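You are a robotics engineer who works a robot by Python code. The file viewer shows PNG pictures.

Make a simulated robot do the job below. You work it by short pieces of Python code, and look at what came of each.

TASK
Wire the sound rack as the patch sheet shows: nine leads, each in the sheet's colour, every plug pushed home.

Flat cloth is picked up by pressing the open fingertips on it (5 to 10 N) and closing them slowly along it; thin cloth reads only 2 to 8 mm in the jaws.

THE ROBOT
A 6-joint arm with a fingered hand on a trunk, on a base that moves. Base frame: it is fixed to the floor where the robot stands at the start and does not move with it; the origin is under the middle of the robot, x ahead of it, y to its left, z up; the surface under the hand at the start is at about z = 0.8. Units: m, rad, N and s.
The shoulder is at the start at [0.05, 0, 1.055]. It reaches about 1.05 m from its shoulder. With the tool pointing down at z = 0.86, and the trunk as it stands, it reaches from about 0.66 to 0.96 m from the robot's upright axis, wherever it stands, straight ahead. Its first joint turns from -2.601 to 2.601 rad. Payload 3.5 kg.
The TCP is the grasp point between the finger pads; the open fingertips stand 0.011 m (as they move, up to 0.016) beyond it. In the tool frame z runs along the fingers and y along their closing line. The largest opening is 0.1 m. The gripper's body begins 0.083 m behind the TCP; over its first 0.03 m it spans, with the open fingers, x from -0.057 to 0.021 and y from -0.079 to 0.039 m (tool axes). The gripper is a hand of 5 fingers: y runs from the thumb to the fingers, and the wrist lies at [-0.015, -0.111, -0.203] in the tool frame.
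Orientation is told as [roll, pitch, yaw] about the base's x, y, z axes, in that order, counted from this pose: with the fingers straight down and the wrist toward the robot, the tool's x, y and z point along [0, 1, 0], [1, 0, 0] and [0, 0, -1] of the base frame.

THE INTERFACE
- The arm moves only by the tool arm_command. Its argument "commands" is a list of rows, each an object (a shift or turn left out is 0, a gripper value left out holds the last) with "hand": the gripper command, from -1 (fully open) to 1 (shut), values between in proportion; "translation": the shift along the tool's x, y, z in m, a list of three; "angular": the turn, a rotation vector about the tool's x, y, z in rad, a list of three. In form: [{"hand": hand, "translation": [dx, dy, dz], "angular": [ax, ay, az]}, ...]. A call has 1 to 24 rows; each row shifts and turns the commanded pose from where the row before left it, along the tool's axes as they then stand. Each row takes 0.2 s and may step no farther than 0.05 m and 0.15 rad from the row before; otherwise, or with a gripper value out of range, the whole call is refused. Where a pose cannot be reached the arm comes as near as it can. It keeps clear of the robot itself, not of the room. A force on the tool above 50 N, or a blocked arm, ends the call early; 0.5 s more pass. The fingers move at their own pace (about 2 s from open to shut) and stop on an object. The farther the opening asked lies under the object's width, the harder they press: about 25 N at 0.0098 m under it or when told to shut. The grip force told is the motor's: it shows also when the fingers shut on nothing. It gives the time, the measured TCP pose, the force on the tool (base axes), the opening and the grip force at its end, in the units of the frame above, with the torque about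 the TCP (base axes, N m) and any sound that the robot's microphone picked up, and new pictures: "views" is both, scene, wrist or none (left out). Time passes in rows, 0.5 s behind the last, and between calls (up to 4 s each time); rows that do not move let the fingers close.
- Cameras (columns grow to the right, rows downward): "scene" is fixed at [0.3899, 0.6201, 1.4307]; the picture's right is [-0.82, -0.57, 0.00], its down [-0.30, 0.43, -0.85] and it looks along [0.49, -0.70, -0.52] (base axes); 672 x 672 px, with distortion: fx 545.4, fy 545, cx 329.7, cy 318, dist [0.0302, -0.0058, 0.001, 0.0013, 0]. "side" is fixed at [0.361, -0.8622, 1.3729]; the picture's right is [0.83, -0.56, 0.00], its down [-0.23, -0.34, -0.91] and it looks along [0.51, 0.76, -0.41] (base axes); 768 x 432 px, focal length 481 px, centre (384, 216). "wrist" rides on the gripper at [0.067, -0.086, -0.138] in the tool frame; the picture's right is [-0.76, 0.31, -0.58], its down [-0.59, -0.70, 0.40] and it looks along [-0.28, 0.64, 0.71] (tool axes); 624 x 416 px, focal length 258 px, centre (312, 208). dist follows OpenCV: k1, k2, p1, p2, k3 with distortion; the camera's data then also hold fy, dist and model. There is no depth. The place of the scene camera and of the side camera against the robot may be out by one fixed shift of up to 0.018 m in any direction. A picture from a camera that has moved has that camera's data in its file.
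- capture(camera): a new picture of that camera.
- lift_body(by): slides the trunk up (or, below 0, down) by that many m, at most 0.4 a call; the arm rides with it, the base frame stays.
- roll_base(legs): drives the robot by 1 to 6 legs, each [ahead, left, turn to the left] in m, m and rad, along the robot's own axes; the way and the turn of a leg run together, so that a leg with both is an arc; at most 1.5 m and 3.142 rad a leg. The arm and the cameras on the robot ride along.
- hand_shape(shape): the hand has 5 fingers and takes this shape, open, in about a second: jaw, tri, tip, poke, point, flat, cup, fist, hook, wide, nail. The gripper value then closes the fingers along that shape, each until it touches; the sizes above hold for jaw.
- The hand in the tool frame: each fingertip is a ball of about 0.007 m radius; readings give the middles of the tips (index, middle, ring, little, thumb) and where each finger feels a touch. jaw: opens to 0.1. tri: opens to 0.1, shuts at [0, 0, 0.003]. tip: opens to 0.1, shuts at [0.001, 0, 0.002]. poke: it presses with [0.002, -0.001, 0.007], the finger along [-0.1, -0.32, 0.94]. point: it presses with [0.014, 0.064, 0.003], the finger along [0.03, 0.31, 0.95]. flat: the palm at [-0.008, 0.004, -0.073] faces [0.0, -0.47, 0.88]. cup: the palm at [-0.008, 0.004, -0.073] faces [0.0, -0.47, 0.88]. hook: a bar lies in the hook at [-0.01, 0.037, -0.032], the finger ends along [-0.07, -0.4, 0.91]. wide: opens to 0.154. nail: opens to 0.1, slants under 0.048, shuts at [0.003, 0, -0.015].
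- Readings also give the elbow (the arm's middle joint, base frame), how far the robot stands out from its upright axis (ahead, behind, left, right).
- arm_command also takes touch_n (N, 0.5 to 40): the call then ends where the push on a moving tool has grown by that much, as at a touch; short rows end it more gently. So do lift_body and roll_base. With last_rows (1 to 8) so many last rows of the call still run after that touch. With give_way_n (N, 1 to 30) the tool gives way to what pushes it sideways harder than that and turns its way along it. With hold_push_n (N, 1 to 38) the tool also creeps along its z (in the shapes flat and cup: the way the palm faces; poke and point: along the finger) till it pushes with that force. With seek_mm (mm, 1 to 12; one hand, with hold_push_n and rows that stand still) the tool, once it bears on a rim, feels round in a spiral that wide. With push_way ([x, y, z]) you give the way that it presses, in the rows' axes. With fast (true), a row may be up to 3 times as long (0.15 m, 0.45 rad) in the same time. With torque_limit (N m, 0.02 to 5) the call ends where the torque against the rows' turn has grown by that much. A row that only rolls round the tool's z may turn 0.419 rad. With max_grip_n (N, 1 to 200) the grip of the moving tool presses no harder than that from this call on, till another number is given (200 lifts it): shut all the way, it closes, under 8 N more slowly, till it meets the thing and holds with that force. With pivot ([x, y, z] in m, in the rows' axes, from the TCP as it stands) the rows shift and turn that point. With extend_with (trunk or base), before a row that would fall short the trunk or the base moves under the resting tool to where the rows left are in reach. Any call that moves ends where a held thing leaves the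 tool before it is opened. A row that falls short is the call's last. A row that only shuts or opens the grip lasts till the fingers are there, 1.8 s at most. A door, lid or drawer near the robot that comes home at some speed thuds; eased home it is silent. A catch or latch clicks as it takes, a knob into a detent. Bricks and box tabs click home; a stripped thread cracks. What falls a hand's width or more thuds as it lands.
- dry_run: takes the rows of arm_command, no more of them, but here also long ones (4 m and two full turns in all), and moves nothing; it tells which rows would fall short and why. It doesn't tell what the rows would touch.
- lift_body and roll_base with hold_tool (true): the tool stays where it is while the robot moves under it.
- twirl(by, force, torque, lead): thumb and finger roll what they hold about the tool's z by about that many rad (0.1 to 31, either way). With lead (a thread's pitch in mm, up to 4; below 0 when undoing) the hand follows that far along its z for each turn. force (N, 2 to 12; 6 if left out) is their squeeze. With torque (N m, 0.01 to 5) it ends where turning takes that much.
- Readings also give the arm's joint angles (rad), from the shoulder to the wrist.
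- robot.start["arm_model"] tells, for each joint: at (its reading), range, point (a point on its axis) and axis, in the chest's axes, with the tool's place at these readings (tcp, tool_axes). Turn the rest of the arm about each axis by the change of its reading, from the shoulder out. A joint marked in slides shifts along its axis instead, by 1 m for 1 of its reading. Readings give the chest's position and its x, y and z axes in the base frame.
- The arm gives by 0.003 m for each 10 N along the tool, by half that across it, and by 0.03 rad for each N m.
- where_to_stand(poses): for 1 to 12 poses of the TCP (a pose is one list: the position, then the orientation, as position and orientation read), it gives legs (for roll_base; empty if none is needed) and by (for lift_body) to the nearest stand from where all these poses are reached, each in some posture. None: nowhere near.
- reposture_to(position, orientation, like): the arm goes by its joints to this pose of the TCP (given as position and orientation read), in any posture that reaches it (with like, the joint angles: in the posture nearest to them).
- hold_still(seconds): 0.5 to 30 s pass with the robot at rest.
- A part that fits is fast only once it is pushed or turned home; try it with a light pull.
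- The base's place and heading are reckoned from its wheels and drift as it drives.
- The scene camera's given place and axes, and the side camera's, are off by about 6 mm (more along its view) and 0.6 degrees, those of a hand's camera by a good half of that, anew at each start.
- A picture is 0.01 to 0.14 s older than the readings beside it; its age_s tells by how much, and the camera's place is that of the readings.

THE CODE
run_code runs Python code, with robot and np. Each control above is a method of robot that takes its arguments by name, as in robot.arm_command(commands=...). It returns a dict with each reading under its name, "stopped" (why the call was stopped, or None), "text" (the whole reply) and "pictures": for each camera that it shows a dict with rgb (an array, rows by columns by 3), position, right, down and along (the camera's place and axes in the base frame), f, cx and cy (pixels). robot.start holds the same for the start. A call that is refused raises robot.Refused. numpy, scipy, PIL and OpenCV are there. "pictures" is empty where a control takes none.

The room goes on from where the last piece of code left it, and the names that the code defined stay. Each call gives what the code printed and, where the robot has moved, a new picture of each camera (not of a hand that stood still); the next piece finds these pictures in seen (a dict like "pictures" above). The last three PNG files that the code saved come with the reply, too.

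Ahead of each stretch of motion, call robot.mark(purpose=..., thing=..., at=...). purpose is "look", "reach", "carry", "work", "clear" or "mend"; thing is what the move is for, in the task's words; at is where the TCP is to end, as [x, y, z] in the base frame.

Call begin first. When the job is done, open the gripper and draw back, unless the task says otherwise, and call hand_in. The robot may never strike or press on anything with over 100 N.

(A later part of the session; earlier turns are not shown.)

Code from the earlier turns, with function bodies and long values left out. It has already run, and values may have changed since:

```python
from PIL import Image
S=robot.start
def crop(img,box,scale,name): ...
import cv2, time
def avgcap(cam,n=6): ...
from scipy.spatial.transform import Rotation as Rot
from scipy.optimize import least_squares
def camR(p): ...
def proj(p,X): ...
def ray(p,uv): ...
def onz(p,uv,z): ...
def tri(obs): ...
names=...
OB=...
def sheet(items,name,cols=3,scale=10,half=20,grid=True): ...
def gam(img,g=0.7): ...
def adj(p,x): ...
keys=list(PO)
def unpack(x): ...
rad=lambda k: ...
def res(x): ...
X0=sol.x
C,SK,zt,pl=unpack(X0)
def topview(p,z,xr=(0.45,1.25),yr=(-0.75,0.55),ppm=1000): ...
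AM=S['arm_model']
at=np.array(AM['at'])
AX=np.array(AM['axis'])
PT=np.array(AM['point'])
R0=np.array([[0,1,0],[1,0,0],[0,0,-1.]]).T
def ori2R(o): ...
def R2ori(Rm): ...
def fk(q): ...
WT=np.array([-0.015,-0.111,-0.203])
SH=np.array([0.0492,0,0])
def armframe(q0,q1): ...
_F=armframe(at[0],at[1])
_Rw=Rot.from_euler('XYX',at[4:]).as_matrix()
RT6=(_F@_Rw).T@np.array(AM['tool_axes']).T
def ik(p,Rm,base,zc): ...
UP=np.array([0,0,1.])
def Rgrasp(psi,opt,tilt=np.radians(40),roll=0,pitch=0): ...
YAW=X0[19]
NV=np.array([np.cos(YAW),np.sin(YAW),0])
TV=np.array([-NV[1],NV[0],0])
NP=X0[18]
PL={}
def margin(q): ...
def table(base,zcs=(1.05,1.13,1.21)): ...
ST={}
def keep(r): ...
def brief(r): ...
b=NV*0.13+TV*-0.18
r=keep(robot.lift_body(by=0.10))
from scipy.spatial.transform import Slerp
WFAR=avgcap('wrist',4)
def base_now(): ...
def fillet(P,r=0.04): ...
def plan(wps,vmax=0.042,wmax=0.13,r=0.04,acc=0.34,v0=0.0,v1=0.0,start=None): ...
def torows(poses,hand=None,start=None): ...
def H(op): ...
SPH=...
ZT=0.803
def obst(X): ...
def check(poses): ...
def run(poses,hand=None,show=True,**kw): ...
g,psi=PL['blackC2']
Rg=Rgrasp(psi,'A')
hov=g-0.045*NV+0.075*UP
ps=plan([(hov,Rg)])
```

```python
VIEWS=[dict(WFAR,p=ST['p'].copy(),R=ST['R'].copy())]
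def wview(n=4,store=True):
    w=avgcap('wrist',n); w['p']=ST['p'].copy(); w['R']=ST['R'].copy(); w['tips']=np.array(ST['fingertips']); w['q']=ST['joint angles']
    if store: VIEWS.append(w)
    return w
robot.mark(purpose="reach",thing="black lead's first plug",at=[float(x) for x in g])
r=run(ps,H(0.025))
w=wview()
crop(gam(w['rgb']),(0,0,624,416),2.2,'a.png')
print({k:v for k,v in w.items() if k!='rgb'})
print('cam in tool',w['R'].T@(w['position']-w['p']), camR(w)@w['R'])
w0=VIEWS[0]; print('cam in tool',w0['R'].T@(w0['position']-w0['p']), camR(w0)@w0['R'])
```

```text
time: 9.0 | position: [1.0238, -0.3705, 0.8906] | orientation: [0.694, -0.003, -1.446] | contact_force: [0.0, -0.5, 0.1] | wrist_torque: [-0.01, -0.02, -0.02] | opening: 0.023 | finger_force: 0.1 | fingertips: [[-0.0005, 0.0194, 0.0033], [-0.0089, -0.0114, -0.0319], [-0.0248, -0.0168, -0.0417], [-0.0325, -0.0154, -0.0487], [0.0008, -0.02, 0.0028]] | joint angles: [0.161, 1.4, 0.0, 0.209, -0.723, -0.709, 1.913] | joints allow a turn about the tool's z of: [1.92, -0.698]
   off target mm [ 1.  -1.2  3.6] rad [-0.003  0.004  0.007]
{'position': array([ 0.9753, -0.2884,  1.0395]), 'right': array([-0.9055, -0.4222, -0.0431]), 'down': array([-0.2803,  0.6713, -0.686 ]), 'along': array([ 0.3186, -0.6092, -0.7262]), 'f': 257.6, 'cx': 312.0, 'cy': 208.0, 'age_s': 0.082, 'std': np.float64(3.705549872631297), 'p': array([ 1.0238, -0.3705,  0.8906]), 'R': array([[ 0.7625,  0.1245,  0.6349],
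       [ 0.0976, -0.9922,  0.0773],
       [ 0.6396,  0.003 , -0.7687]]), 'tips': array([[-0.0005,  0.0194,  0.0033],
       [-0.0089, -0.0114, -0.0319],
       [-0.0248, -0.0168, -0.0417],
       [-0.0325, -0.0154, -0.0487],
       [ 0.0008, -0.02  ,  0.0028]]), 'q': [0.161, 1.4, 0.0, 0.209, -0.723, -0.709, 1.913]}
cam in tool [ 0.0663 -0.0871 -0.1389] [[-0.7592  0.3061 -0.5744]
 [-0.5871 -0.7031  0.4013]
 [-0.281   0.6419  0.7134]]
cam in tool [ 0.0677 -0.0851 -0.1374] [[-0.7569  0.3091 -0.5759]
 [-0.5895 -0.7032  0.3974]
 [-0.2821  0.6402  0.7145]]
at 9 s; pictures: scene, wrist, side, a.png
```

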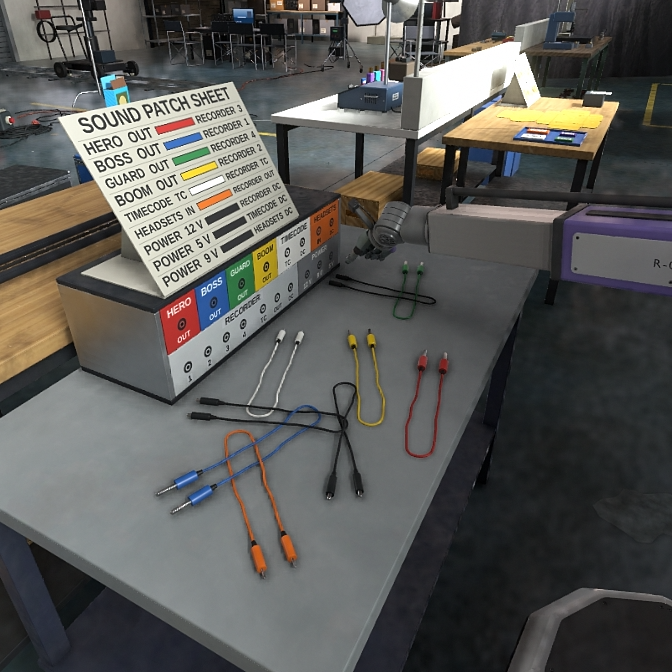

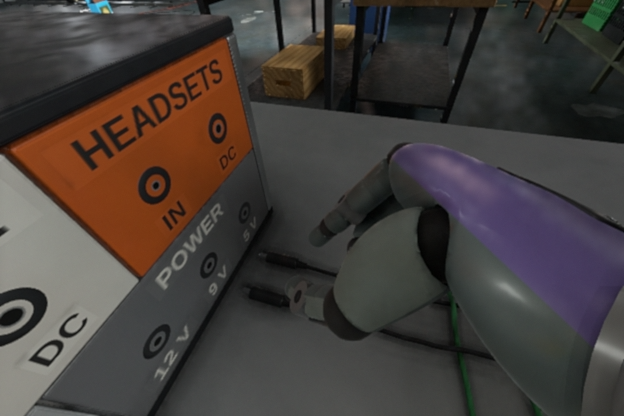

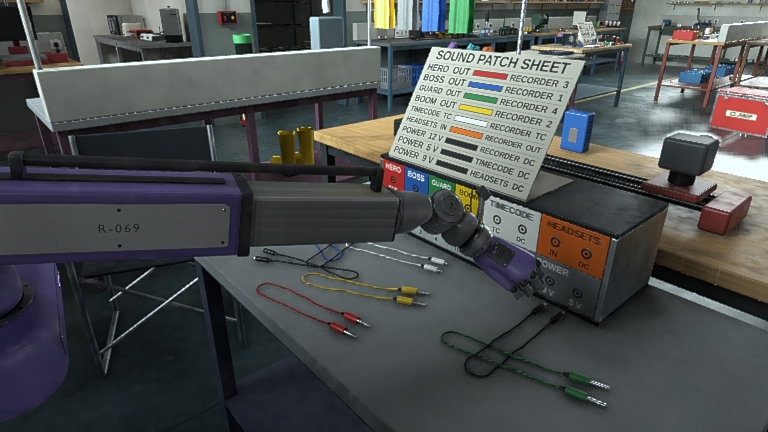

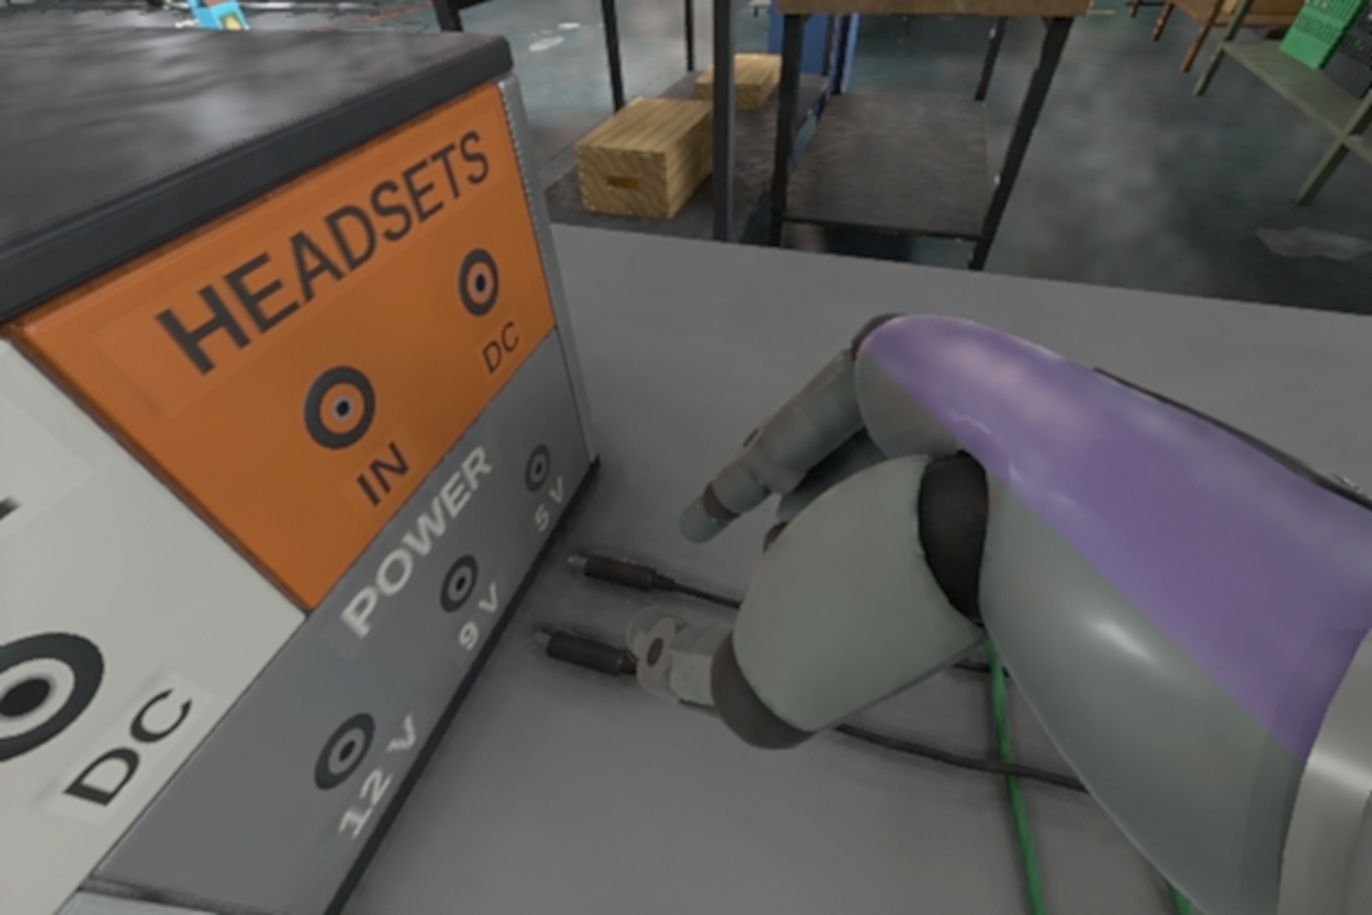

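```python
def rectify(cam,img,Xc,e1,e2,half=0.016,res=0.00025):
    a=np.arange(-half,half+1e-9,res); U,V=np.meshgrid(a,a)
    uv=proj(cam,Xc+U.ravel()[:,None]*e1+V.ravel()[:,None]*e2)-0.5
    return cv2.remap(img,uv[:,0].reshape(U.shape).astype(np.float32),uv[:,1].reshape(U.shape).astype(np.float32),cv2.INTER_CUBIC,borderValue=(0,0,255))
def vis(cam,X,m=12):
    q=(X-cam['position'])@camR(cam).T
    if q[2]<0.03: return False
    u,v=proj(cam,X)[0]; h,w_=cam['rgb'].shape[:2]; return m<u<w_-m and m<v<h-m
tiles=[cv2.resize(gam(rectify(w,w['rgb'],SK[i],-TV,-UP,0.02)),(322,322)) for i in range(18) if vis(w,SK[i],0)]
print([names[i] for i in range(18) if vis(w,SK[i],0)])
while len(tiles)%3: tiles.append(tiles[0]*0)
Image.fromarray(np.vstack([np.hstack(tiles[i:i+3]) for i in range(0,len(tiles),3)])).save('a.png')
crop(gam(w['rgb']),(230,210,360,330),9,'b.png')
print(proj(w,w['p']+w['tips']@w['R'].T))
```

```text
['TC_DC', 'HS_IN', 'HS_DC', 'P12', 'P9', 'P5']
[[314.165  237.2733]
 [345.0859 267.7767]
 [376.0213 287.2535]
 [396.1198 289.7178]
 [294.2913 284.3329]]
at 9 s; pictures: a.png, b.png
```

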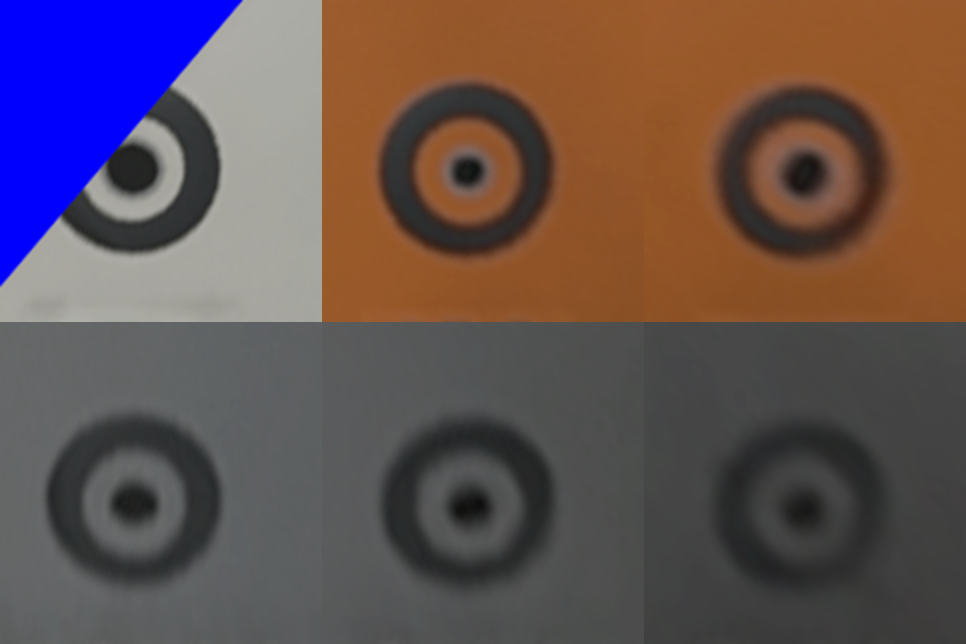

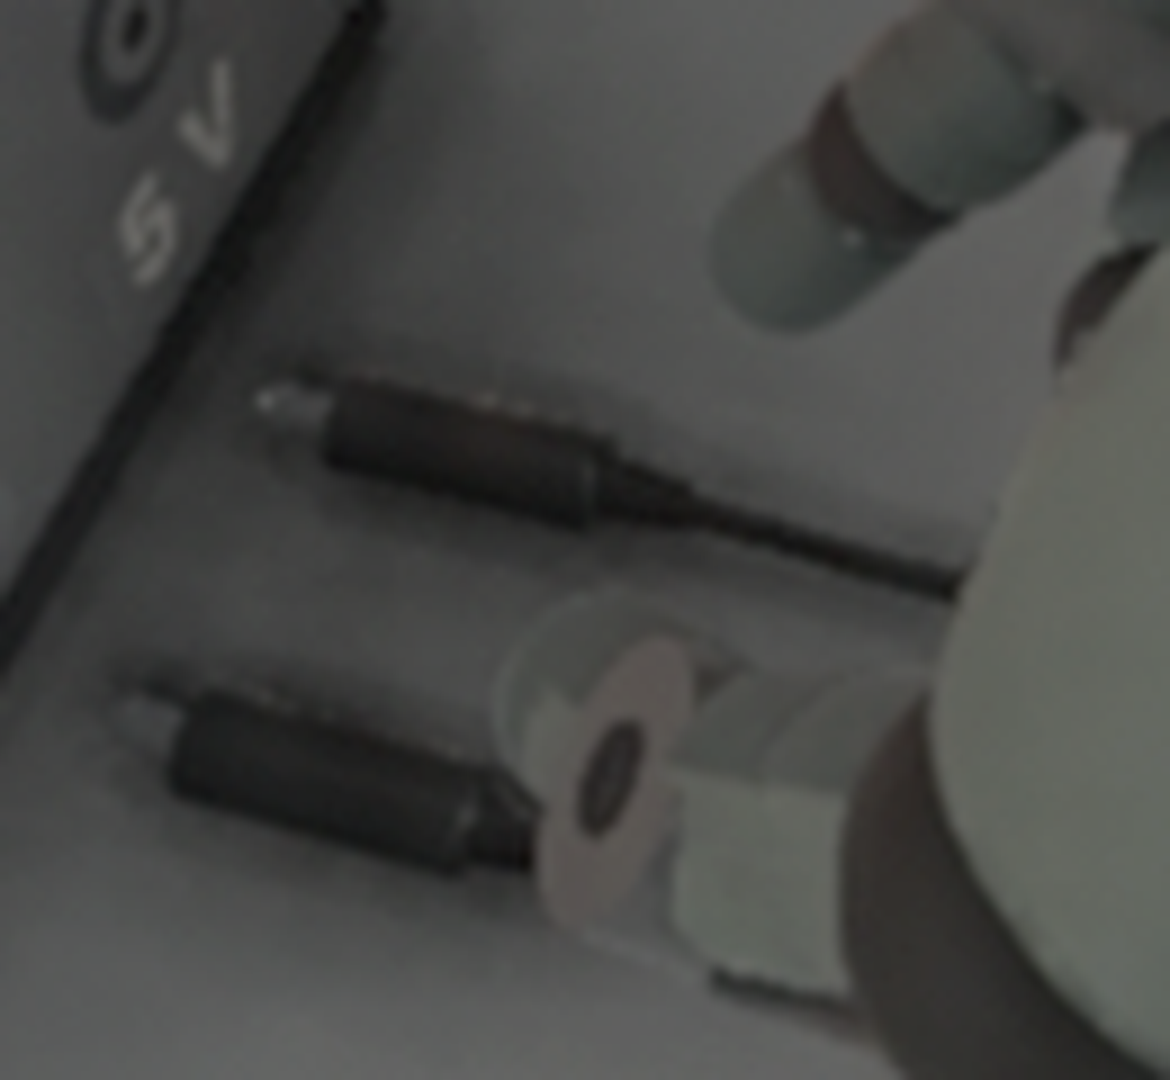

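```python
from scipy.ndimage import gaussian_filter
RES=0.00025
_a=np.arange(-0.0135,0.0135+1e-9,RES); _U,_V=np.meshgrid(_a,_a); _r=np.hypot(_U,_V)
TPL=gaussian_filter(1-((_r>0.0067)&(_r<0.0108)).astype(np.float32),2.0); TM=((_r>0.0048)&(_r<0.0133)).astype(np.float32)
def findsock(cam,X,search=0.006,e1=None,thr=0.8):
    e1=-TV if e1 is None else e1
    if not vis(cam,X,3): return None
    img=cam['rgb'].astype(np.float32).sum(2)/3
    half=0.0135+search; a=np.arange(-half,half+1e-9,RES); U,V=np.meshgrid(a,a)
    uv=proj(cam,X+U.ravel()[:,None]*e1-V.ravel()[:,None]*UP)-0.5
    pt=cv2.remap(img,uv[:,0].reshape(U.shape).astype(np.float32),uv[:,1].reshape(U.shape).astype(np.float32),cv2.INTER_CUBIC,borderMode=cv2.BORDER_REPLICATE)
    m=cv2.matchTemplate(pt,TPL,cv2.TM_CCOEFF_NORMED,mask=TM); m=np.nan_to_num(m,nan=-1,posinf=-1,neginf=-1)
    i,j=np.unravel_index(m.argmax(),m.shape)
    if m[i,j]<thr or i in(0,m.shape[0]-1) or j in(0,m.shape[1]-1): return None
    di=0.5*(m[i-1,j]-m[i+1,j])/(m[i-1,j]-2*m[i,j]+m[i+1,j]); dj=0.5*(m[i,j-1]-m[i,j+1])/(m[i,j-1]-2*m[i,j]+m[i,j+1])
    c=(m.shape[0]-1)/2; Y=X+(j+dj-c)*RES*e1-(i+di-c)*RES*UP
    ring=proj(cam,Y+0.011*np.array([e1,-e1,UP,-UP])); h,w_=img.shape
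    if ring.min()<0 or ring[:,0].max()>w_ or ring[:,1].max()>h: return None
    return proj(cam,Y)[0],float(m[i,j])
# refine the socket layout with ring fits in the fixed cameras
for c in ('scene','side'):
    for i in range(18):
        f_=findsock(C[c],SK[i],0.004,thr=0.6)
        print(c,names[i],None if f_ is None else ((f_[0]-OB[c][i]).round(2),round(f_[1],2)),end='; ')
        if f_ is not None: OB[c][i]=f_[0]
for i in range(18):
    if OB['wrist'][i] is not None:
        f_=findsock(C['wrist'],SK[i],0.004,thr=0.6)
        if f_ is not None: OB['wrist'][i]=f_[0]
sol=least_squares(res,X0,loss='soft_l1'); X0=sol.x; C,SK,zt,pl=unpack(X0)
print('\n',np.sqrt(np.mean(sol.fun[:100]**2))*0.3,X0[18:22],zt,'\n',X0[22:40],'\n',np.diff(X0[22:40]))
for v in VIEWS:
    v['socks']={}
    for i in range(18):
        f_=findsock(v,SK[i],0.008,thr=0.7)
        if f_ is not None: v['socks'][i]=f_[0]; print(names[i],(f_[0]-proj(v,SK[i])[0]).round(1),round(f_[1],2),end='; ')
    print()
```

```text
scene HERO (array([0.01, 0.28]), 0.95); scene BOSS (array([0.07, 0.35]), 0.93); scene GUARD (array([0.04, 0.22]), 0.93); scene BOOM (array([0.04, 0.02]), 0.9); scene TC_TC (array([-0.01,  0.21]), 0.9); scene TC_DC (array([ 0.19, -0.08]), 0.87); scene HS_IN (array([-0.01, -0.12]), 0.83); scene HS_DC (array([ 0.2 , -0.03]), 0.72); scene R1 (array([0.04, 0.05]), 0.94); scene R2 (array([0.01, 0.16]), 0.92); scene R3 (array([0.12, 0.15]), 0.93); scene R4 (array([0.08, 0.12]), 0.88); scene R_TC (array([-0.1 ,  0.45]), 0.89); scene R_OUT (array([-0.06,  0.19]), 0.89); scene R_DC (array([-0.09,  0.21]), 0.87); scene P12 (array([0.16, 0.2 ]), 0.79); scene P9 (array([0.12, 0.16]), 0.74); scene P5 (array([0.24, 0.27]), 0.78); side HERO (array([0.03, 0.47]), 0.8); side BOSS (array([-0.1 ,  0.28]), 0.87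); side GUARD (array([-0.11,  0.19]), 0.86); side BOOM (array([0.1 , 0.15]), 0.94); side TC_TC (array([-0.05,  0.25]), 0.95); side TC_DC (array([0.  , 0.22]), 0.95); side HS_IN (array([-0.16,  0.4 ]), 0.92); side HS_DC (array([-0.13,  0.39]), 0.91); side R1 (array([-0.23,  0.08]), 0.84); side R2 (array([-0.08,  0.02]), 0.85); side R3 (array([-0.13,  0.08]), 0.85); side R4 (array([-0.13,  0.08]), 0.87); side R_TC (array([-0.04,  0.26]), 0.93); side R_OUT (array([-0.07, -0.01]), 0.93); side R_DC (array([-0.04,  0.05]), 0.95); side P12 (array([0.08, 0.2 ]), 0.95); side P9 (array([0.13, 0.33]), 0.94); side P5 (array([-0.04,  0.29]), 0.94); 
 0.050975197135697876 [1.0573 0.1177 0.946  0.8581] 0.8068216604877385 
 [-0.0024 -0.0875 -0.1723 -0.2575 -0.3386 -0.4027 -0.4785 -0.5424 -0.0002 -0.0553 -0.1103 -0.1654 -0.2355 -0.2904 -0.3452 -0.4204 -0.4802 -0.5401] 
 [-0.0851 -0.0849 -0.0851 -0.0811 -0.0641 -0.0758 -0.0639  0.5422 -0.0551 -0.055  -0.055  -0.0701 -0.055  -0.0548 -0.0752 -0.0598 -0.0599]
BOSS [-1.2 -1.1] 0.77; GUARD [-1.  -0.7] 0.78; BOOM [-1.  -0.5] 0.76; TC_TC [-1.  -0.3] 0.81; TC_DC [-1.  -0.2] 0.73; HS_IN [-0.9  0. ] 0.81; R1 [-1.3 -1.2] 0.72; R3 [-1.2 -0.8] 0.71; R_TC [-1.1 -0.4] 0.72; R_OUT [-1.  -0.2] 0.74; R_DC [-0.9 -0.1] 0.7; 
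HS_IN [-2.7  3. ] 0.98; HS_DC [-0.8  1.6] 0.98; P12 [-3.   5.6] 0.97; P9 [-1.3  3.3] 0.97; P5 [-0.4  2.3] 0.94;
at 9 s; pictures: none, as the robot has not moved
```

```python
US=np.array([-.0025,-.0875,-.1725,-.2575,-.338,-.402,-.478,-.542,0,-.055,-.11,-.165,-.235,-.29,-.345,-.42,-.48,-.54]); ZS=np.array([0.088]*8+[0]*10)
IX={n:i for i,n in enumerate(names)}
def socks(rk):
    n=np.array([np.cos(rk[2]),np.sin(rk[2]),0]); t=np.array([-n[1],n[0],0])
    return np.array([rk[0],rk[1],rk[3]])+US[:,None]*t+ZS[:,None]*UP
CP0=np.array([0.0673,-0.0862,-0.1376]); _M=np.array([[-0.7575,0.3076,-0.5758],[-0.5887,-0.7033,0.3987],[-0.2820,0.6409,0.7139]]); U_,_,V_=np.linalg.svd(_M); CM0=U_@V_
def mkcam(v,p,Rm,ex):
    M=CM0@Rot.from_rotvec(ex[3:6]).as_matrix().T@Rm.T
    return {'position':p+Rm@(CP0+ex[:3]),'right':M[0],'down':M[1],'along':M[2],'f':257.6,'cx':312.,'cy':208.,'rgb':v['rgb'] if v else np.zeros((416,624,3),np.uint8)}
def campose(v):
    Rm=camR(v).T@CM0; return v['position']-Rm@CP0,Rm
def vpose(v,d): return v['p']+d[:3],Rot.from_rotvec(d[3:]).as_matrix()@v['R']
def vres(v,d,ex,SKs):
    p,Rm=vpose(v,d); cam=mkcam(v,p,Rm,ex); pc,Rc=campose(v)
    r=list(d[:3]/SIG[0])+list(d[3:]/SIG[1])+list((p-pc)/SIG[2])+list(Rot.from_matrix(Rm@Rc.T).as_rotvec()/SIG[3])
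    if v.get('socks'):
        i=list(v['socks']); r+=list(((proj(cam,SKs[i])-np.array([v['socks'][k] for k in i]))/0.15).ravel())
    for k,uv in v.get('tipobs',{}).items(): r+=list((proj(cam,p+Rm@v['tips'][k])[0]-uv)/0.8)
    return r
SIG=[0.001,0.002,0.001,0.002]
EX=np.zeros(6); RK=np.array([SK[8][0],SK[8][1],X0[19],SK[8][2]]); RK0=RK.copy()
def calib(views):
    global EX,RK,SK,NV,TV,NP,YAW
    def f(x):
        SKs=socks(x[6:10]); r=list(x[:3]/0.003)+list(x[3:6]/0.005)+list((x[6:10]-RK0)/0.02)
        for j,v in enumerate(views): r+=vres(v,x[10+6*j:16+6*j],x[:6],SKs)
        return np.array(r)
    s_=least_squares(f,np.r_[EX,RK,np.concatenate([v.get('d',np.zeros(6)) for v in views])],loss='soft_l1',f_scale=2,x_scale=1e-3)
    EX=s_.x[:6]; RK=s_.x[6:10]; SK=socks(RK); YAW=RK[2]; NV=np.array([np.cos(YAW),np.sin(YAW),0]); TV=np.array([-NV[1],NV[0],0]); NP=SK[8]@NV
    sd=np.sqrt(np.diag(np.linalg.inv(s_.jac.T@s_.jac)))
    print('EX',EX,'sd',sd[:6]); print('RK',RK,'sd',sd[6:10],'rms',np.sqrt(np.mean(s_.fun**2)).round(2))
    for j,v in enumerate(views):
        v['d']=s_.x[10+6*j:16+6*j]; v['tp'],v['tR']=vpose(v,v['d']); v['cam']=mkcam(v,v['tp'],v['tR'],EX)
    return s_
w['tipobs']={0:np.array([318.1,237.8]),4:np.array([297.4,287.8])}
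calib(VIEWS)
for v in VIEWS:
    pc,Rc=campose(v); print(v['d']*1000,(v['tp']-pc)*1000,Rot.from_matrix(v['tR']@Rc.T).as_rotvec()*1000)
    print([ (proj(v['cam'],SK[i])[0]-uv).round(2) for i,uv in v['socks'].items()])
print(proj(w['cam'],w['tp']+w['tips'][[0,4]]@w['tR'].T))
ZT=RK[3]-0.0513
for nm,pts in {'C2':[(115,712),(190,740),(462,820)],'C1':[(255,402),(335,425),(595,480),(690,507)]}.items():
    print(nm,[onz(w['cam'],np.array(q)/9+[230,210],ZT+0.006) for q in pts])
print(ZT)
```

```text
EX [-0.0002  0.0016  0.0039 -0.0021 -0.0016 -0.0027] sd [0.0011 0.0012 0.0021 0.0019 0.0014 0.0028]
RK [1.0517 0.1251 0.1163 0.8557] sd [0.002  0.0012 0.0032 0.0023] rms 0.43
[ 0.7869  0.1599 -0.3877 -0.5057  0.8744  0.9863] [-0.182  -0.2525 -0.1711] [ 0.2053 -0.4274  0.1269]
[array([0.08, 0.08]), array([0.06, 0.02]), array([0.13, 0.03]), array([-0.07, -0.05]), array([-0.03, -0.03]), array([0.08, 0.  ]), array([-0.04,  0.04]), array([-0.04, -0.03]), array([-0.12, -0.02]), array([-0.06, -0.05]), array([-0.02, -0.03])]
[-1.0892  0.2922  0.5336 -0.3644 -1.2269 -1.4811] [ 0.4097 -0.202   0.0414] [0.0799 1.2299 0.2962]
[array([-0.06,  0.02]), array([ 0.06, -0.02]), array([-0.  , -0.04]), array([0.01, 0.05]), array([ 0.02, -0.01])]
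[[317.6638 238.6012]
 [297.5664 287.2858]]
C2 [array([ 1.0929, -0.3597,  0.8104]), array([ 1.0839, -0.3603,  0.8104]), array([ 1.0538, -0.3645,  0.8104])]
C1 [array([ 1.1006, -0.398 ,  0.8104]), array([ 1.0904, -0.3991,  0.8104]), array([ 1.0596, -0.4047,  0.8104]), array([ 1.0483, -0.4059,  0.8104])]
0.8044280420610131
at 9 s; pictures: none, as the robot has not moved
```

```python
def fuse(v,find=True):
    v['socks']={}
    for it in range(2):
        s_=least_squares(lambda d:np.array(vres(v,d,EX,SK)),np.zeros(6),loss='soft_l1',f_scale=2,x_scale=1e-3)
        v['d']=s_.x; v['tp'],v['tR']=vpose(v,s_.x); v['cam']=mkcam(v,v['tp'],v['tR'],EX)
        if it==0 and find:
            for i in range(18):
                if names[i] in USED: continue
                f_=findsock(v['cam'],SK[i],0.004,thr=0.9)
                if f_ is not None: v['socks'][i]=f_[0]
    return v
USED=set()
def look(n=4,quiet=False):
    v=wview(n); fuse(v); ST['p']=v['tp'].copy(); ST['R']=v['tR'].copy()
    if not quiet: print('look: socks',[names[i] for i in v['socks']],'d',(v['d']*1000).round(1),'res',np.round([np.linalg.norm(proj(v['cam'],SK[i])[0]-uv) for i,uv in v['socks'].items()],2))
    return v
PP=np.array([0.0003,-0.0003,0.003])
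ST['p'],ST['R']=w['tp'].copy(),w['tR'].copy()
G=np.array([1.0685,-0.3625,ZT+0.007]); psi=np.radians(7.5); Rg=Rgrasp(psi,'A')
pg=G-Rg@PP
ps=plan([(pg+0.035*UP-0.004*NV,Rg),(pg+0.007*UP,Rg,0.4)],r=0.02); check(ps)
r=run(ps)
w=look()
crop(gam(w['rgb']),(230,200,360,320),9,'b.png')
print('pinch',w['tp']+w['tR']@PP)
```

```text
6 rows; clear {'rack': (0.053, 'idxp'), 'sheet': (0.06, 'cam'), 'table': (0.021, 'ringp')} slide 0.215..0.265 q5 -0.71..-0.66 |q4| 0.80 |q6| 2.01 dq 0.02
time: 10.5 | position: [1.0656, -0.3628, 0.8173] | orientation: [0.697, -0.002, -1.444] | contact_force: [-0.8, -0.6, 0.8] | wrist_torque: [0.03, 0.01, 0.01] | opening: 0.023 | finger_force: 0.2 | fingertips: [[-0.0005, 0.0194, 0.0033], [-0.0089, -0.0114, -0.0319], [-0.0248, -0.0168, -0.0417], [-0.0325, -0.0154, -0.0487], [0.0008, -0.02, 0.0028]] | joint angles: [0.141, 1.311, 0.0, 0.265, -0.812, -0.658, 2.033] | joints allow a turn about the tool's z of: [1.047, -0.698]
   off target mm [-0.8  0.3 -3.2] rad [-0.002  0.001 -0.004]
look: socks ['P12', 'P9', 'P5'] d [-0.8 -0.  -0.1 -1.   0.8 -2.6] res [0.02 0.08 0.09]
pinch [ 1.0669 -0.3623  0.8151]
at 11 s; pictures: scene, wrist, side, b.png
```

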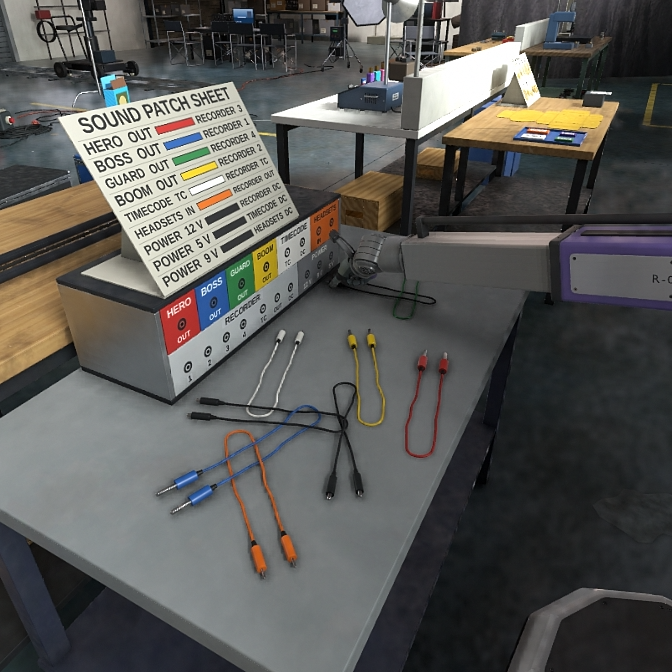

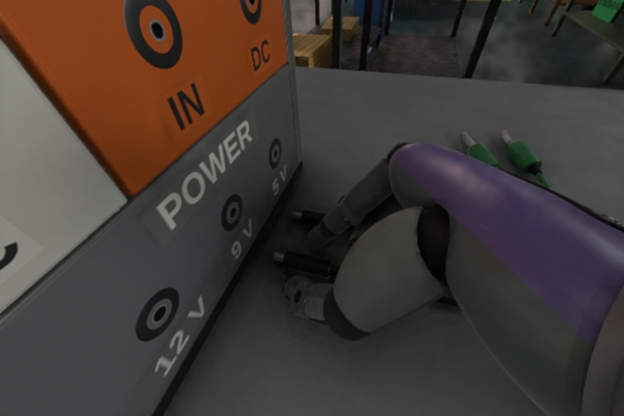

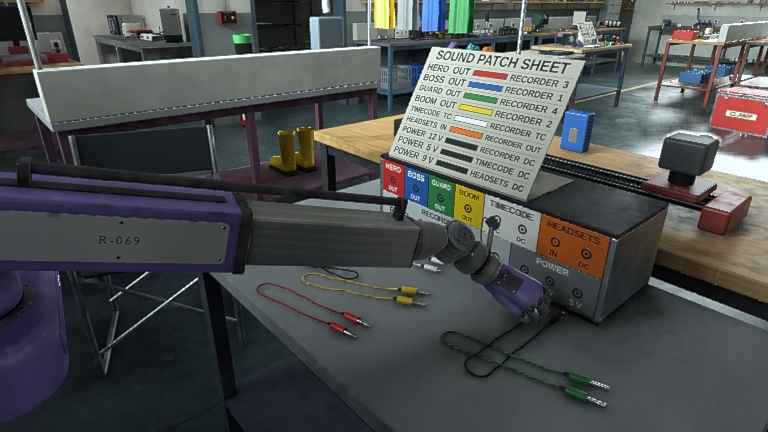

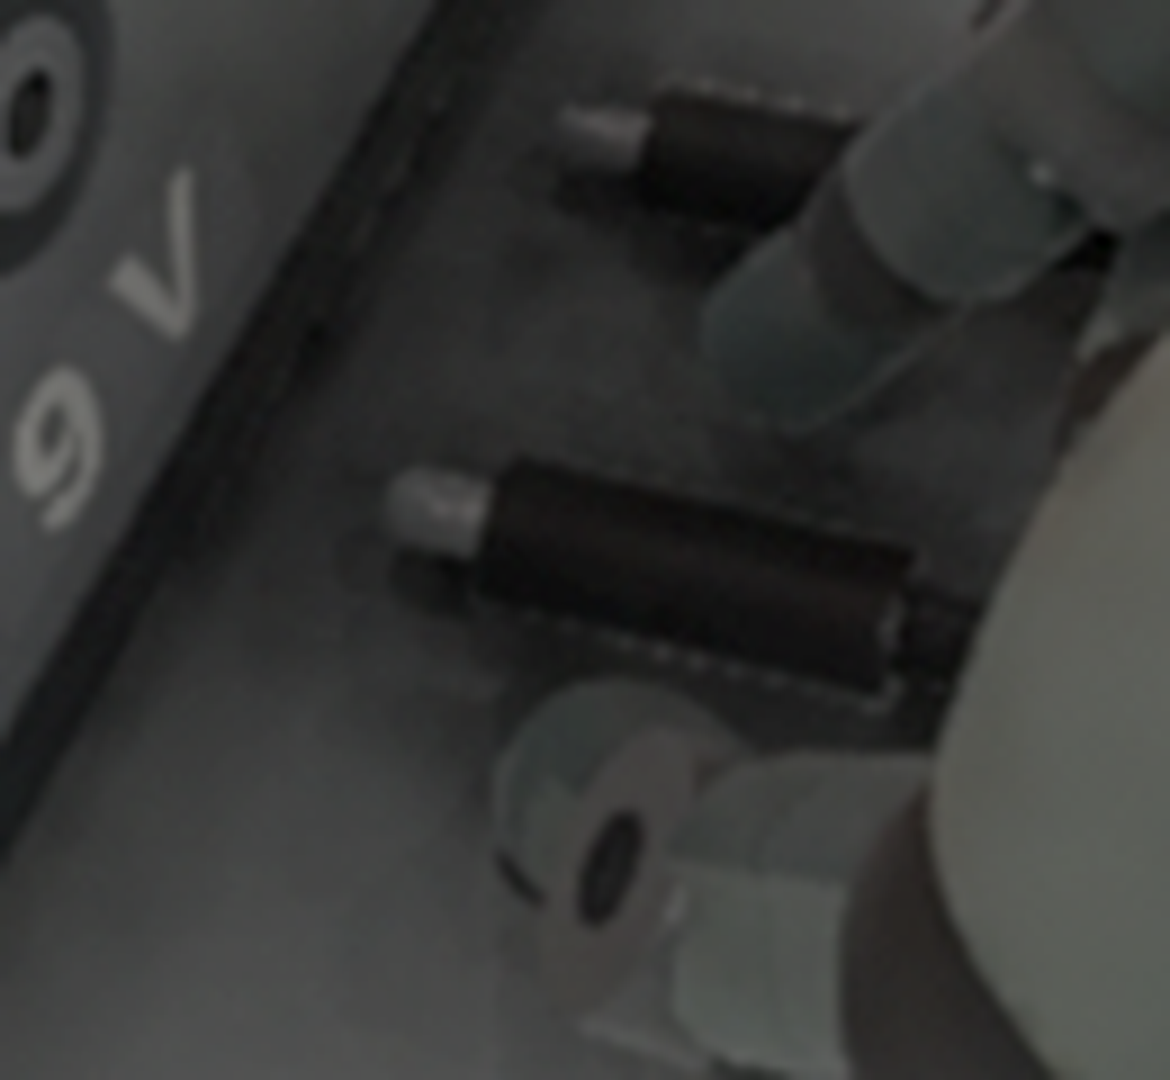

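```python
print([onz(w['cam'],np.array(q)/9+[230,200],ZT+0.0058) for q in [(385,498),(497,527),(893,625)]])
def lin(d,n): return [(ST['p']+np.array(d)*(i+1)/n,ST['R']) for i in range(n)]
r=run(lin(np.array([0.001,0,-0.008]),6),touch_n=2.0)
w=look(); print('pinch',w['tp']+w['tR']@PP,'tips z',(w['tp']+w['tips']@w['tR'].T)[:,2])
crop(gam(w['rgb'],0.55),(230,200,360,320),9,'b.png')
```

```text
[array([ 1.0932, -0.359 ,  0.8102]), array([ 1.0839, -0.3602,  0.8102]), array([ 1.0529, -0.3646,  0.8102])]
time: 12.3 | position: [1.0679, -0.3616, 0.8119] | orientation: [0.697, -0.003, -1.447] | contact_force: [0.2, 0.5, 0.5] | wrist_torque: [0.02, -0.01, 0.01] | opening: 0.0238 | finger_force: 0.0 | fingertips: [[-0.0005, 0.0194, 0.0033], [-0.0089, -0.0114, -0.0319], [-0.0248, -0.0168, -0.0417], [-0.0325, -0.0154, -0.0487], [0.0008, -0.02, 0.0028]] | touch: [-, -, -, -, [-0.0058, -0.0211, 0.0121]] | joint angles: [0.141, 1.307, 0.0, 0.267, -0.815, -0.656, 2.039] | joints allow a turn about the tool's z of: [0.873, -0.698] | stopped in row 6: the force on the tool changed by as much as was asked; the commanded pose now lies on the row's line, as far along as the tool got
   off target mm [2.1 1.2 2.7] rad [-0.    -0.001 -0.   ]
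look: socks ['P12', 'P9', 'P5'] d [-1.7 -1.1  1.4 -0.1  0.3 -0.8] res [0.01 0.05 0.08]
pinch [ 1.0684 -0.3622  0.8112] tips z [0.8105 0.8321 0.8294 0.8298 0.8116]
at 12 s; pictures: scene, wrist, side, b.png
```

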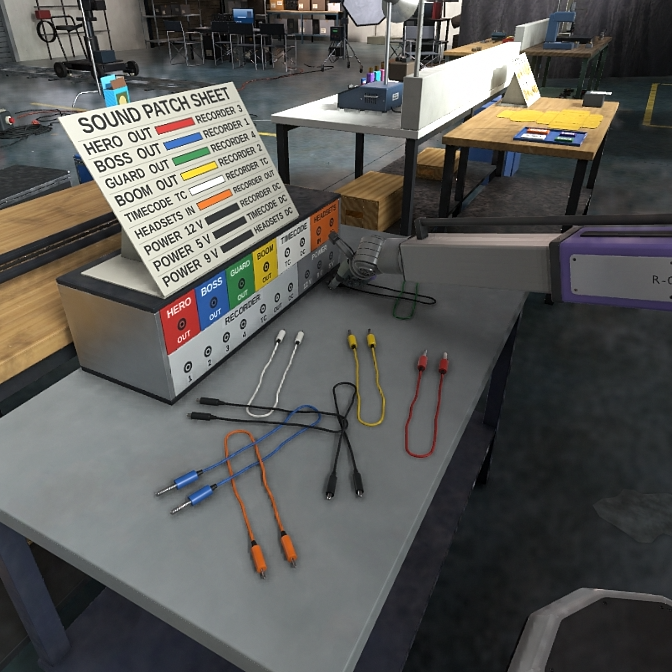

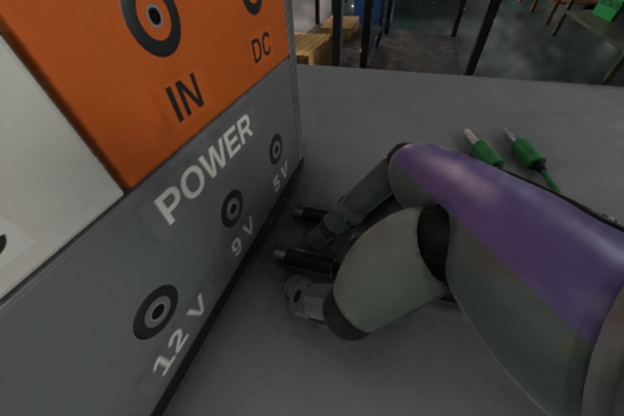

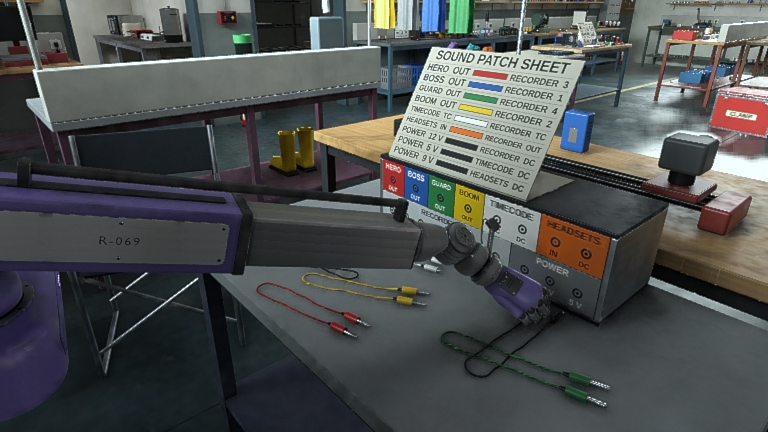

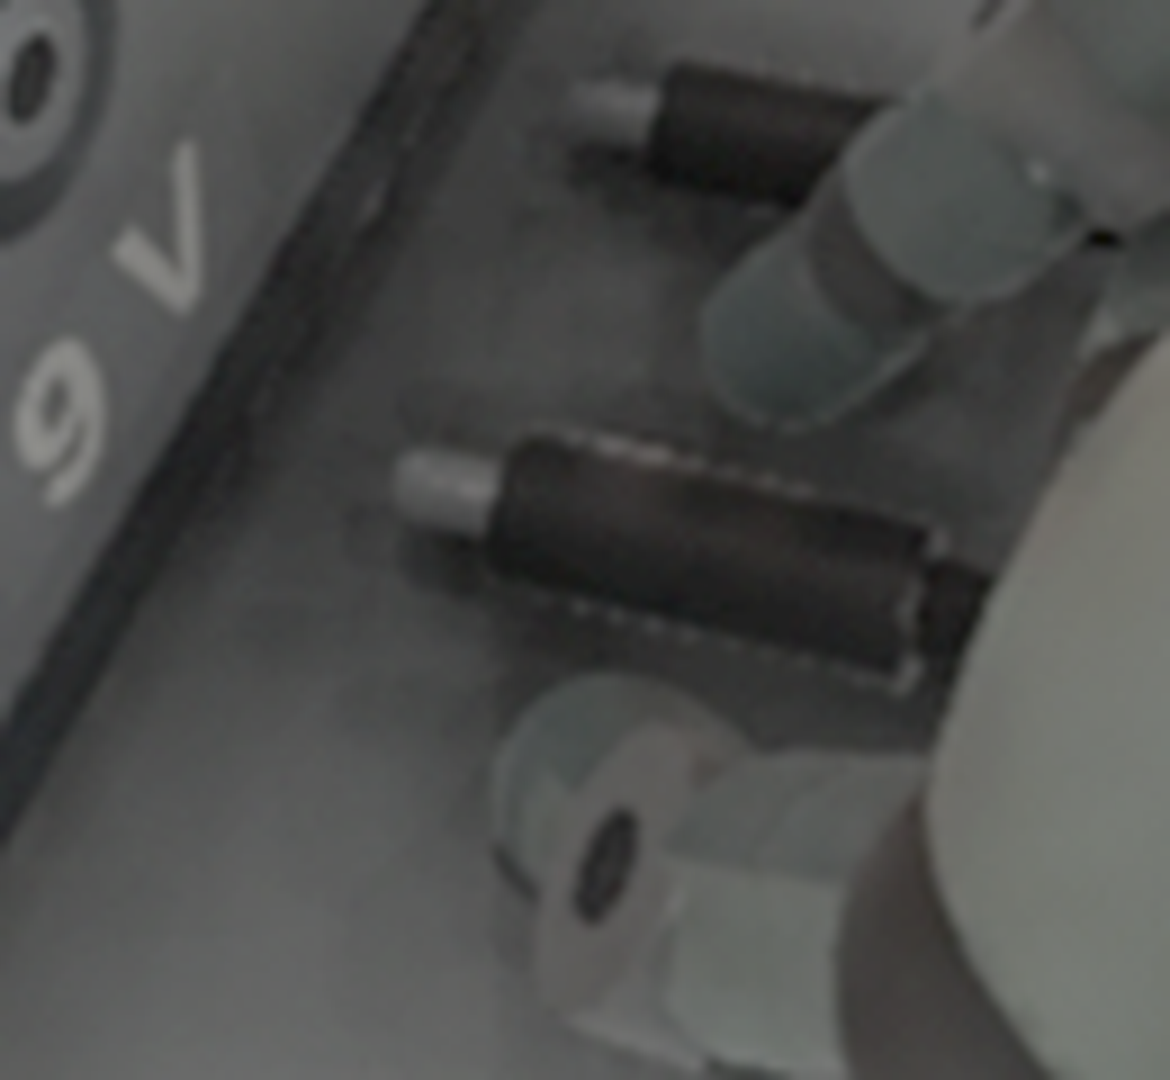

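```python
def still(hand=None,n=1,**kw):
    rows=[({'hand':hand} if hand is not None else {'translation':[0,0,0]}) for i in range(n)]
    r=keep(robot.arm_command(commands=rows,**kw)); brief(r); return r
r=still(1.0,1,max_grip_n=15)
w=look(); print('pinch',w['tp']+w['tR']@PP,'tips',(w['tp']+w['tips']@w['tR'].T)[[0,4]])
crop(gam(w['rgb'],0.55),(230,200,360,320),9,'b.png')
```

```text
time: 14.2 | position: [1.0679, -0.3617, 0.8121] | orientation: [0.697, -0.005, -1.447] | contact_force: [0.1, 0.9, 1.8] | mean force: [-0.03, -0.05, 1.03] | wrist_torque: [-0.04, -0.01, -0.01] | opening: 0.0136 | finger_force: 7.0 | fingertips: [[0.0011, 0.0129, 0.0037], [-0.009, -0.0137, -0.0357], [-0.0228, -0.0187, -0.0472], [-0.0323, -0.0187, -0.0561], [0.0008, -0.0083, 0.0037]] | touch: [[-0.001, 0.0089, 0.0057], -, -, -, [0.0, -0.0022, 0.004]] | joint angles: [0.141, 1.307, 0.0, 0.267, -0.817, -0.656, 2.039] | joints allow a turn about the tool's z of: [0.873, -0.698]
look: socks ['P12', 'P9', 'P5'] d [-1.7 -1.3  1.5  0.7  0.3 -1.1] res [0.01 0.04 0.09]
pinch [ 1.0683 -0.3625  0.8115] tips [[ 1.071  -0.3754  0.8115]
 [ 1.0682 -0.3544  0.8112]]
at 14 s; pictures: scene, wrist, side, b.png
```

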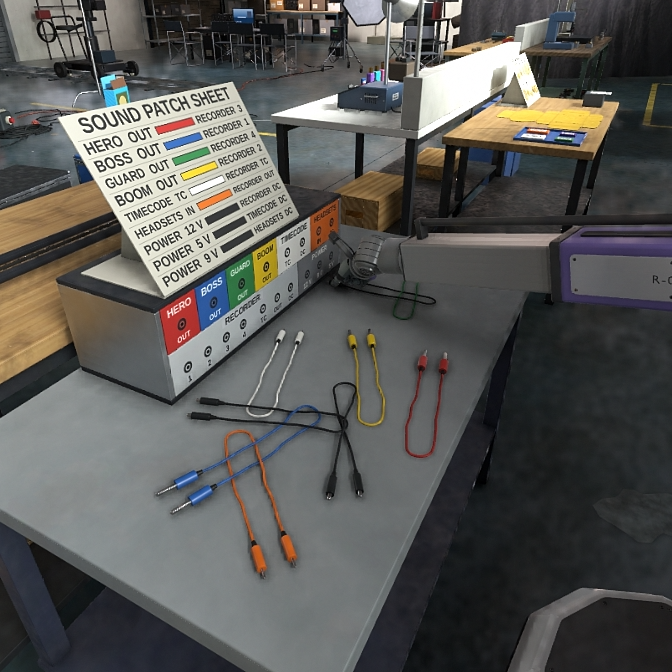

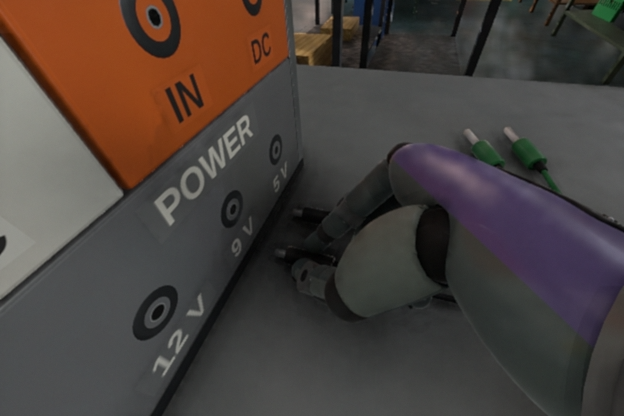

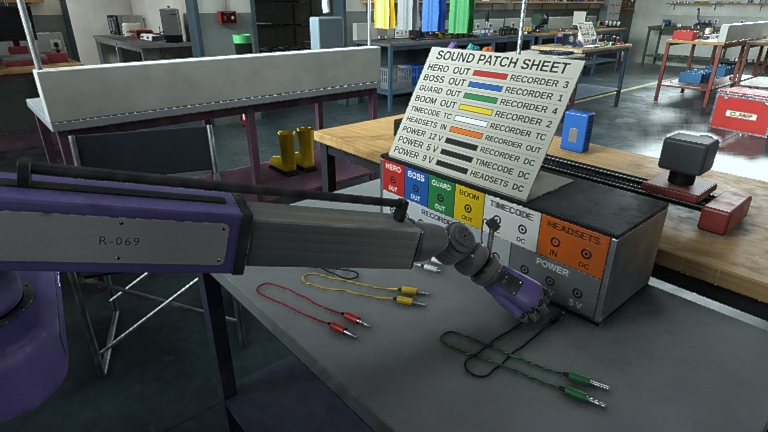

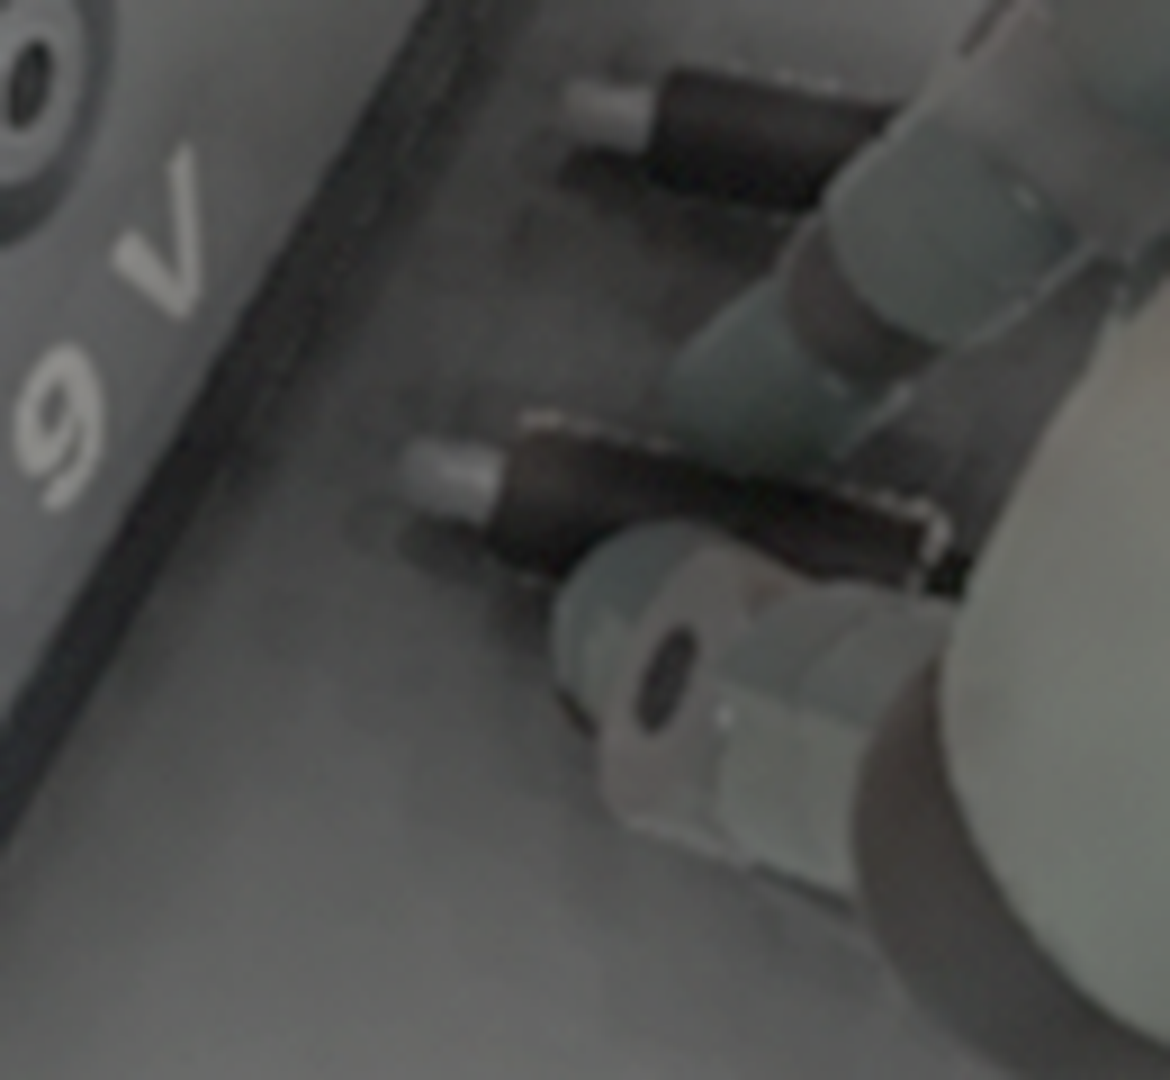

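```python
DIM={'dc':dict(pin=0.0095,rp=0.00275,body=0.031,rb=0.0055),'mini':dict(pin=0.014,rp=0.00175,body=0.032,rb=0.006),'jack':dict(pin=0.030,rp=0.003175,body=0.034,rb=0.0075)}
def tcam(): return mkcam(None,np.zeros(3),np.eye(3),EX)
def circ(c,a,r,n=40):
    e1=np.cross(a,[0.3,0.5,0.81]); e1/=np.linalg.norm(e1); e2=np.cross(a,e1); th=np.linspace(0,2*np.pi,n,endpoint=False)
    return c+r*(np.cos(th)[:,None]*e1+np.sin(th)[:,None]*e2)
def overlay(cam,img,plugs,box,scale,name,marks=(),g=0.55):
    im=np.array(Image.fromarray(gam(img,g)).crop(box).resize((int((box[2]-box[0])*scale),int((box[3]-box[1])*scale)),Image.BICUBIC))
    to=lambda X:((proj(cam,X)-box[:2])*scale)
    for tip,ax,kind in plugs:
        D=DIM[kind]
        for s0,s1,rr in[(0,D['pin'],D['rp']),(D['pin'],D['pin']+D['body'],D['rb'])]:
            pts=to(np.vstack([circ(tip-ax*s0,ax,rr),circ(tip-ax*s1,ax,rr)])).astype(np.float32)
            cv2.polylines(im,[cv2.convexHull(pts).round().astype(np.int32)],True,(0,255,0),1,cv2.LINE_AA)
    for X in marks: cv2.drawMarker(im,tuple(int(x) for x in to(X)[0]),(255,0,255),0,14,1)
    if name: Image.fromarray(im).save(name)
    return im
def unit(v): return v/np.linalg.norm(v)
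t1=onz(w['cam'],np.array([398,462])/9+[230,200],0.810); t2=onz(w['cam'],np.array([915,588])/9+[230,200],0.810)
ax=unit(t1-t2); print(t1,t2,np.linalg.norm(t1-t2),np.degrees(np.arctan2(ax[1],ax[0])))
HELD=dict(kind='dc',tip=w['tR'].T@(t1-w['tp']),ax=w['tR'].T@ax); print(HELD)
overlay(tcam(),w['rgb'],[(HELD['tip'],HELD['ax'],'dc')],(250,220,350,300),10,'a.png')
def align(a,b):
    v=np.cross(a,b); s_=np.linalg.norm(v)
    return np.eye(3) if s_<1e-9 else Rot.from_rotvec(v/s_*np.arctan2(s_,a@b)).as_matrix()
def inspose(sock,gap,opt,roll=0,Rref=None):
    Rm=Rgrasp(YAW,opt,roll=roll) if Rref is None else Rref
    Rm=align(Rm@HELD['ax'],NV)@Rm
    return SK[IX[sock]]-gap*NV-Rm@HELD['tip'],Rm
pp,Rp=inspose('R_DC',0.012,'A')
robot.mark(purpose="carry",thing="black lead's plug to RECORDER DC",at=[float(x) for x in pp])
ps=plan([(ST['p']+0.04*UP-0.008*NV,ST['R'],0.45),(pp-0.008*NV,Rp),(pp,Rp,0.4)],r=0.025); check(ps)
r=run(ps)
w=look()
overlay(tcam(),w['rgb'],[(HELD['tip'],HELD['ax'],'dc')],(220,210,350,300),10,'b.png',marks=[w['tR'].T@(SK[IX['R_DC']]-w['tp'])])
```

```text
[ 1.0938 -0.3607  0.81  ] [ 1.0533 -0.3664  0.81  ] 0.04089889610249385 7.9600734296747095
{'kind': 'dc', 'tip': array([0.0189, 0.0011, 0.0205]), 'ax': array([ 0.7669, -0.0163,  0.6416])}
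8 rows; clear {'rack': (0.051, 'cam'), 'sheet': (0.051, 'cam'), 'table': (0.024, 'ringp')} slide 0.232..0.263 q5 -0.86..-0.67 |q4| 0.87 |q6| 2.19 dq 0.06
time: 15.4 | position: [1.0619, -0.363, 0.8347] | orientation: [0.697, -0.003, -1.447] | contact_force: [0.5, 0.0, -0.4] | wrist_torque: [0.02, 0.01, -0.01] | opening: 0.0001 | finger_force: 9.9 | fingertips: [[0.0026, 0.0065, 0.0028], [-0.0089, -0.013, -0.0407], [-0.0234, -0.0191, -0.0528], [-0.0319, -0.0171, -0.0611], [0.0006, -0.0043, 0.0037]] | joint angles: [0.14, 1.333, 0.0, 0.257, -0.791, -0.675, 2.007] | joints allow a turn about the tool's z of: [1.047, -0.873] | stopped in row 4: the held thing left the tool; the commanded pose is now the measured one
   off target mm [   9.7 -142.4  -24.6] rad [-0.003 -0.001  0.024]
look: socks ['HS_IN', 'HS_DC', 'P12', 'P9'] d [ 0.1  1.2  0.4 -0.3  2.1 -1. ] res [0.1  0.06 0.11 0.09]
at 15 s; pictures: scene, wrist, side, a.png, b.png
```

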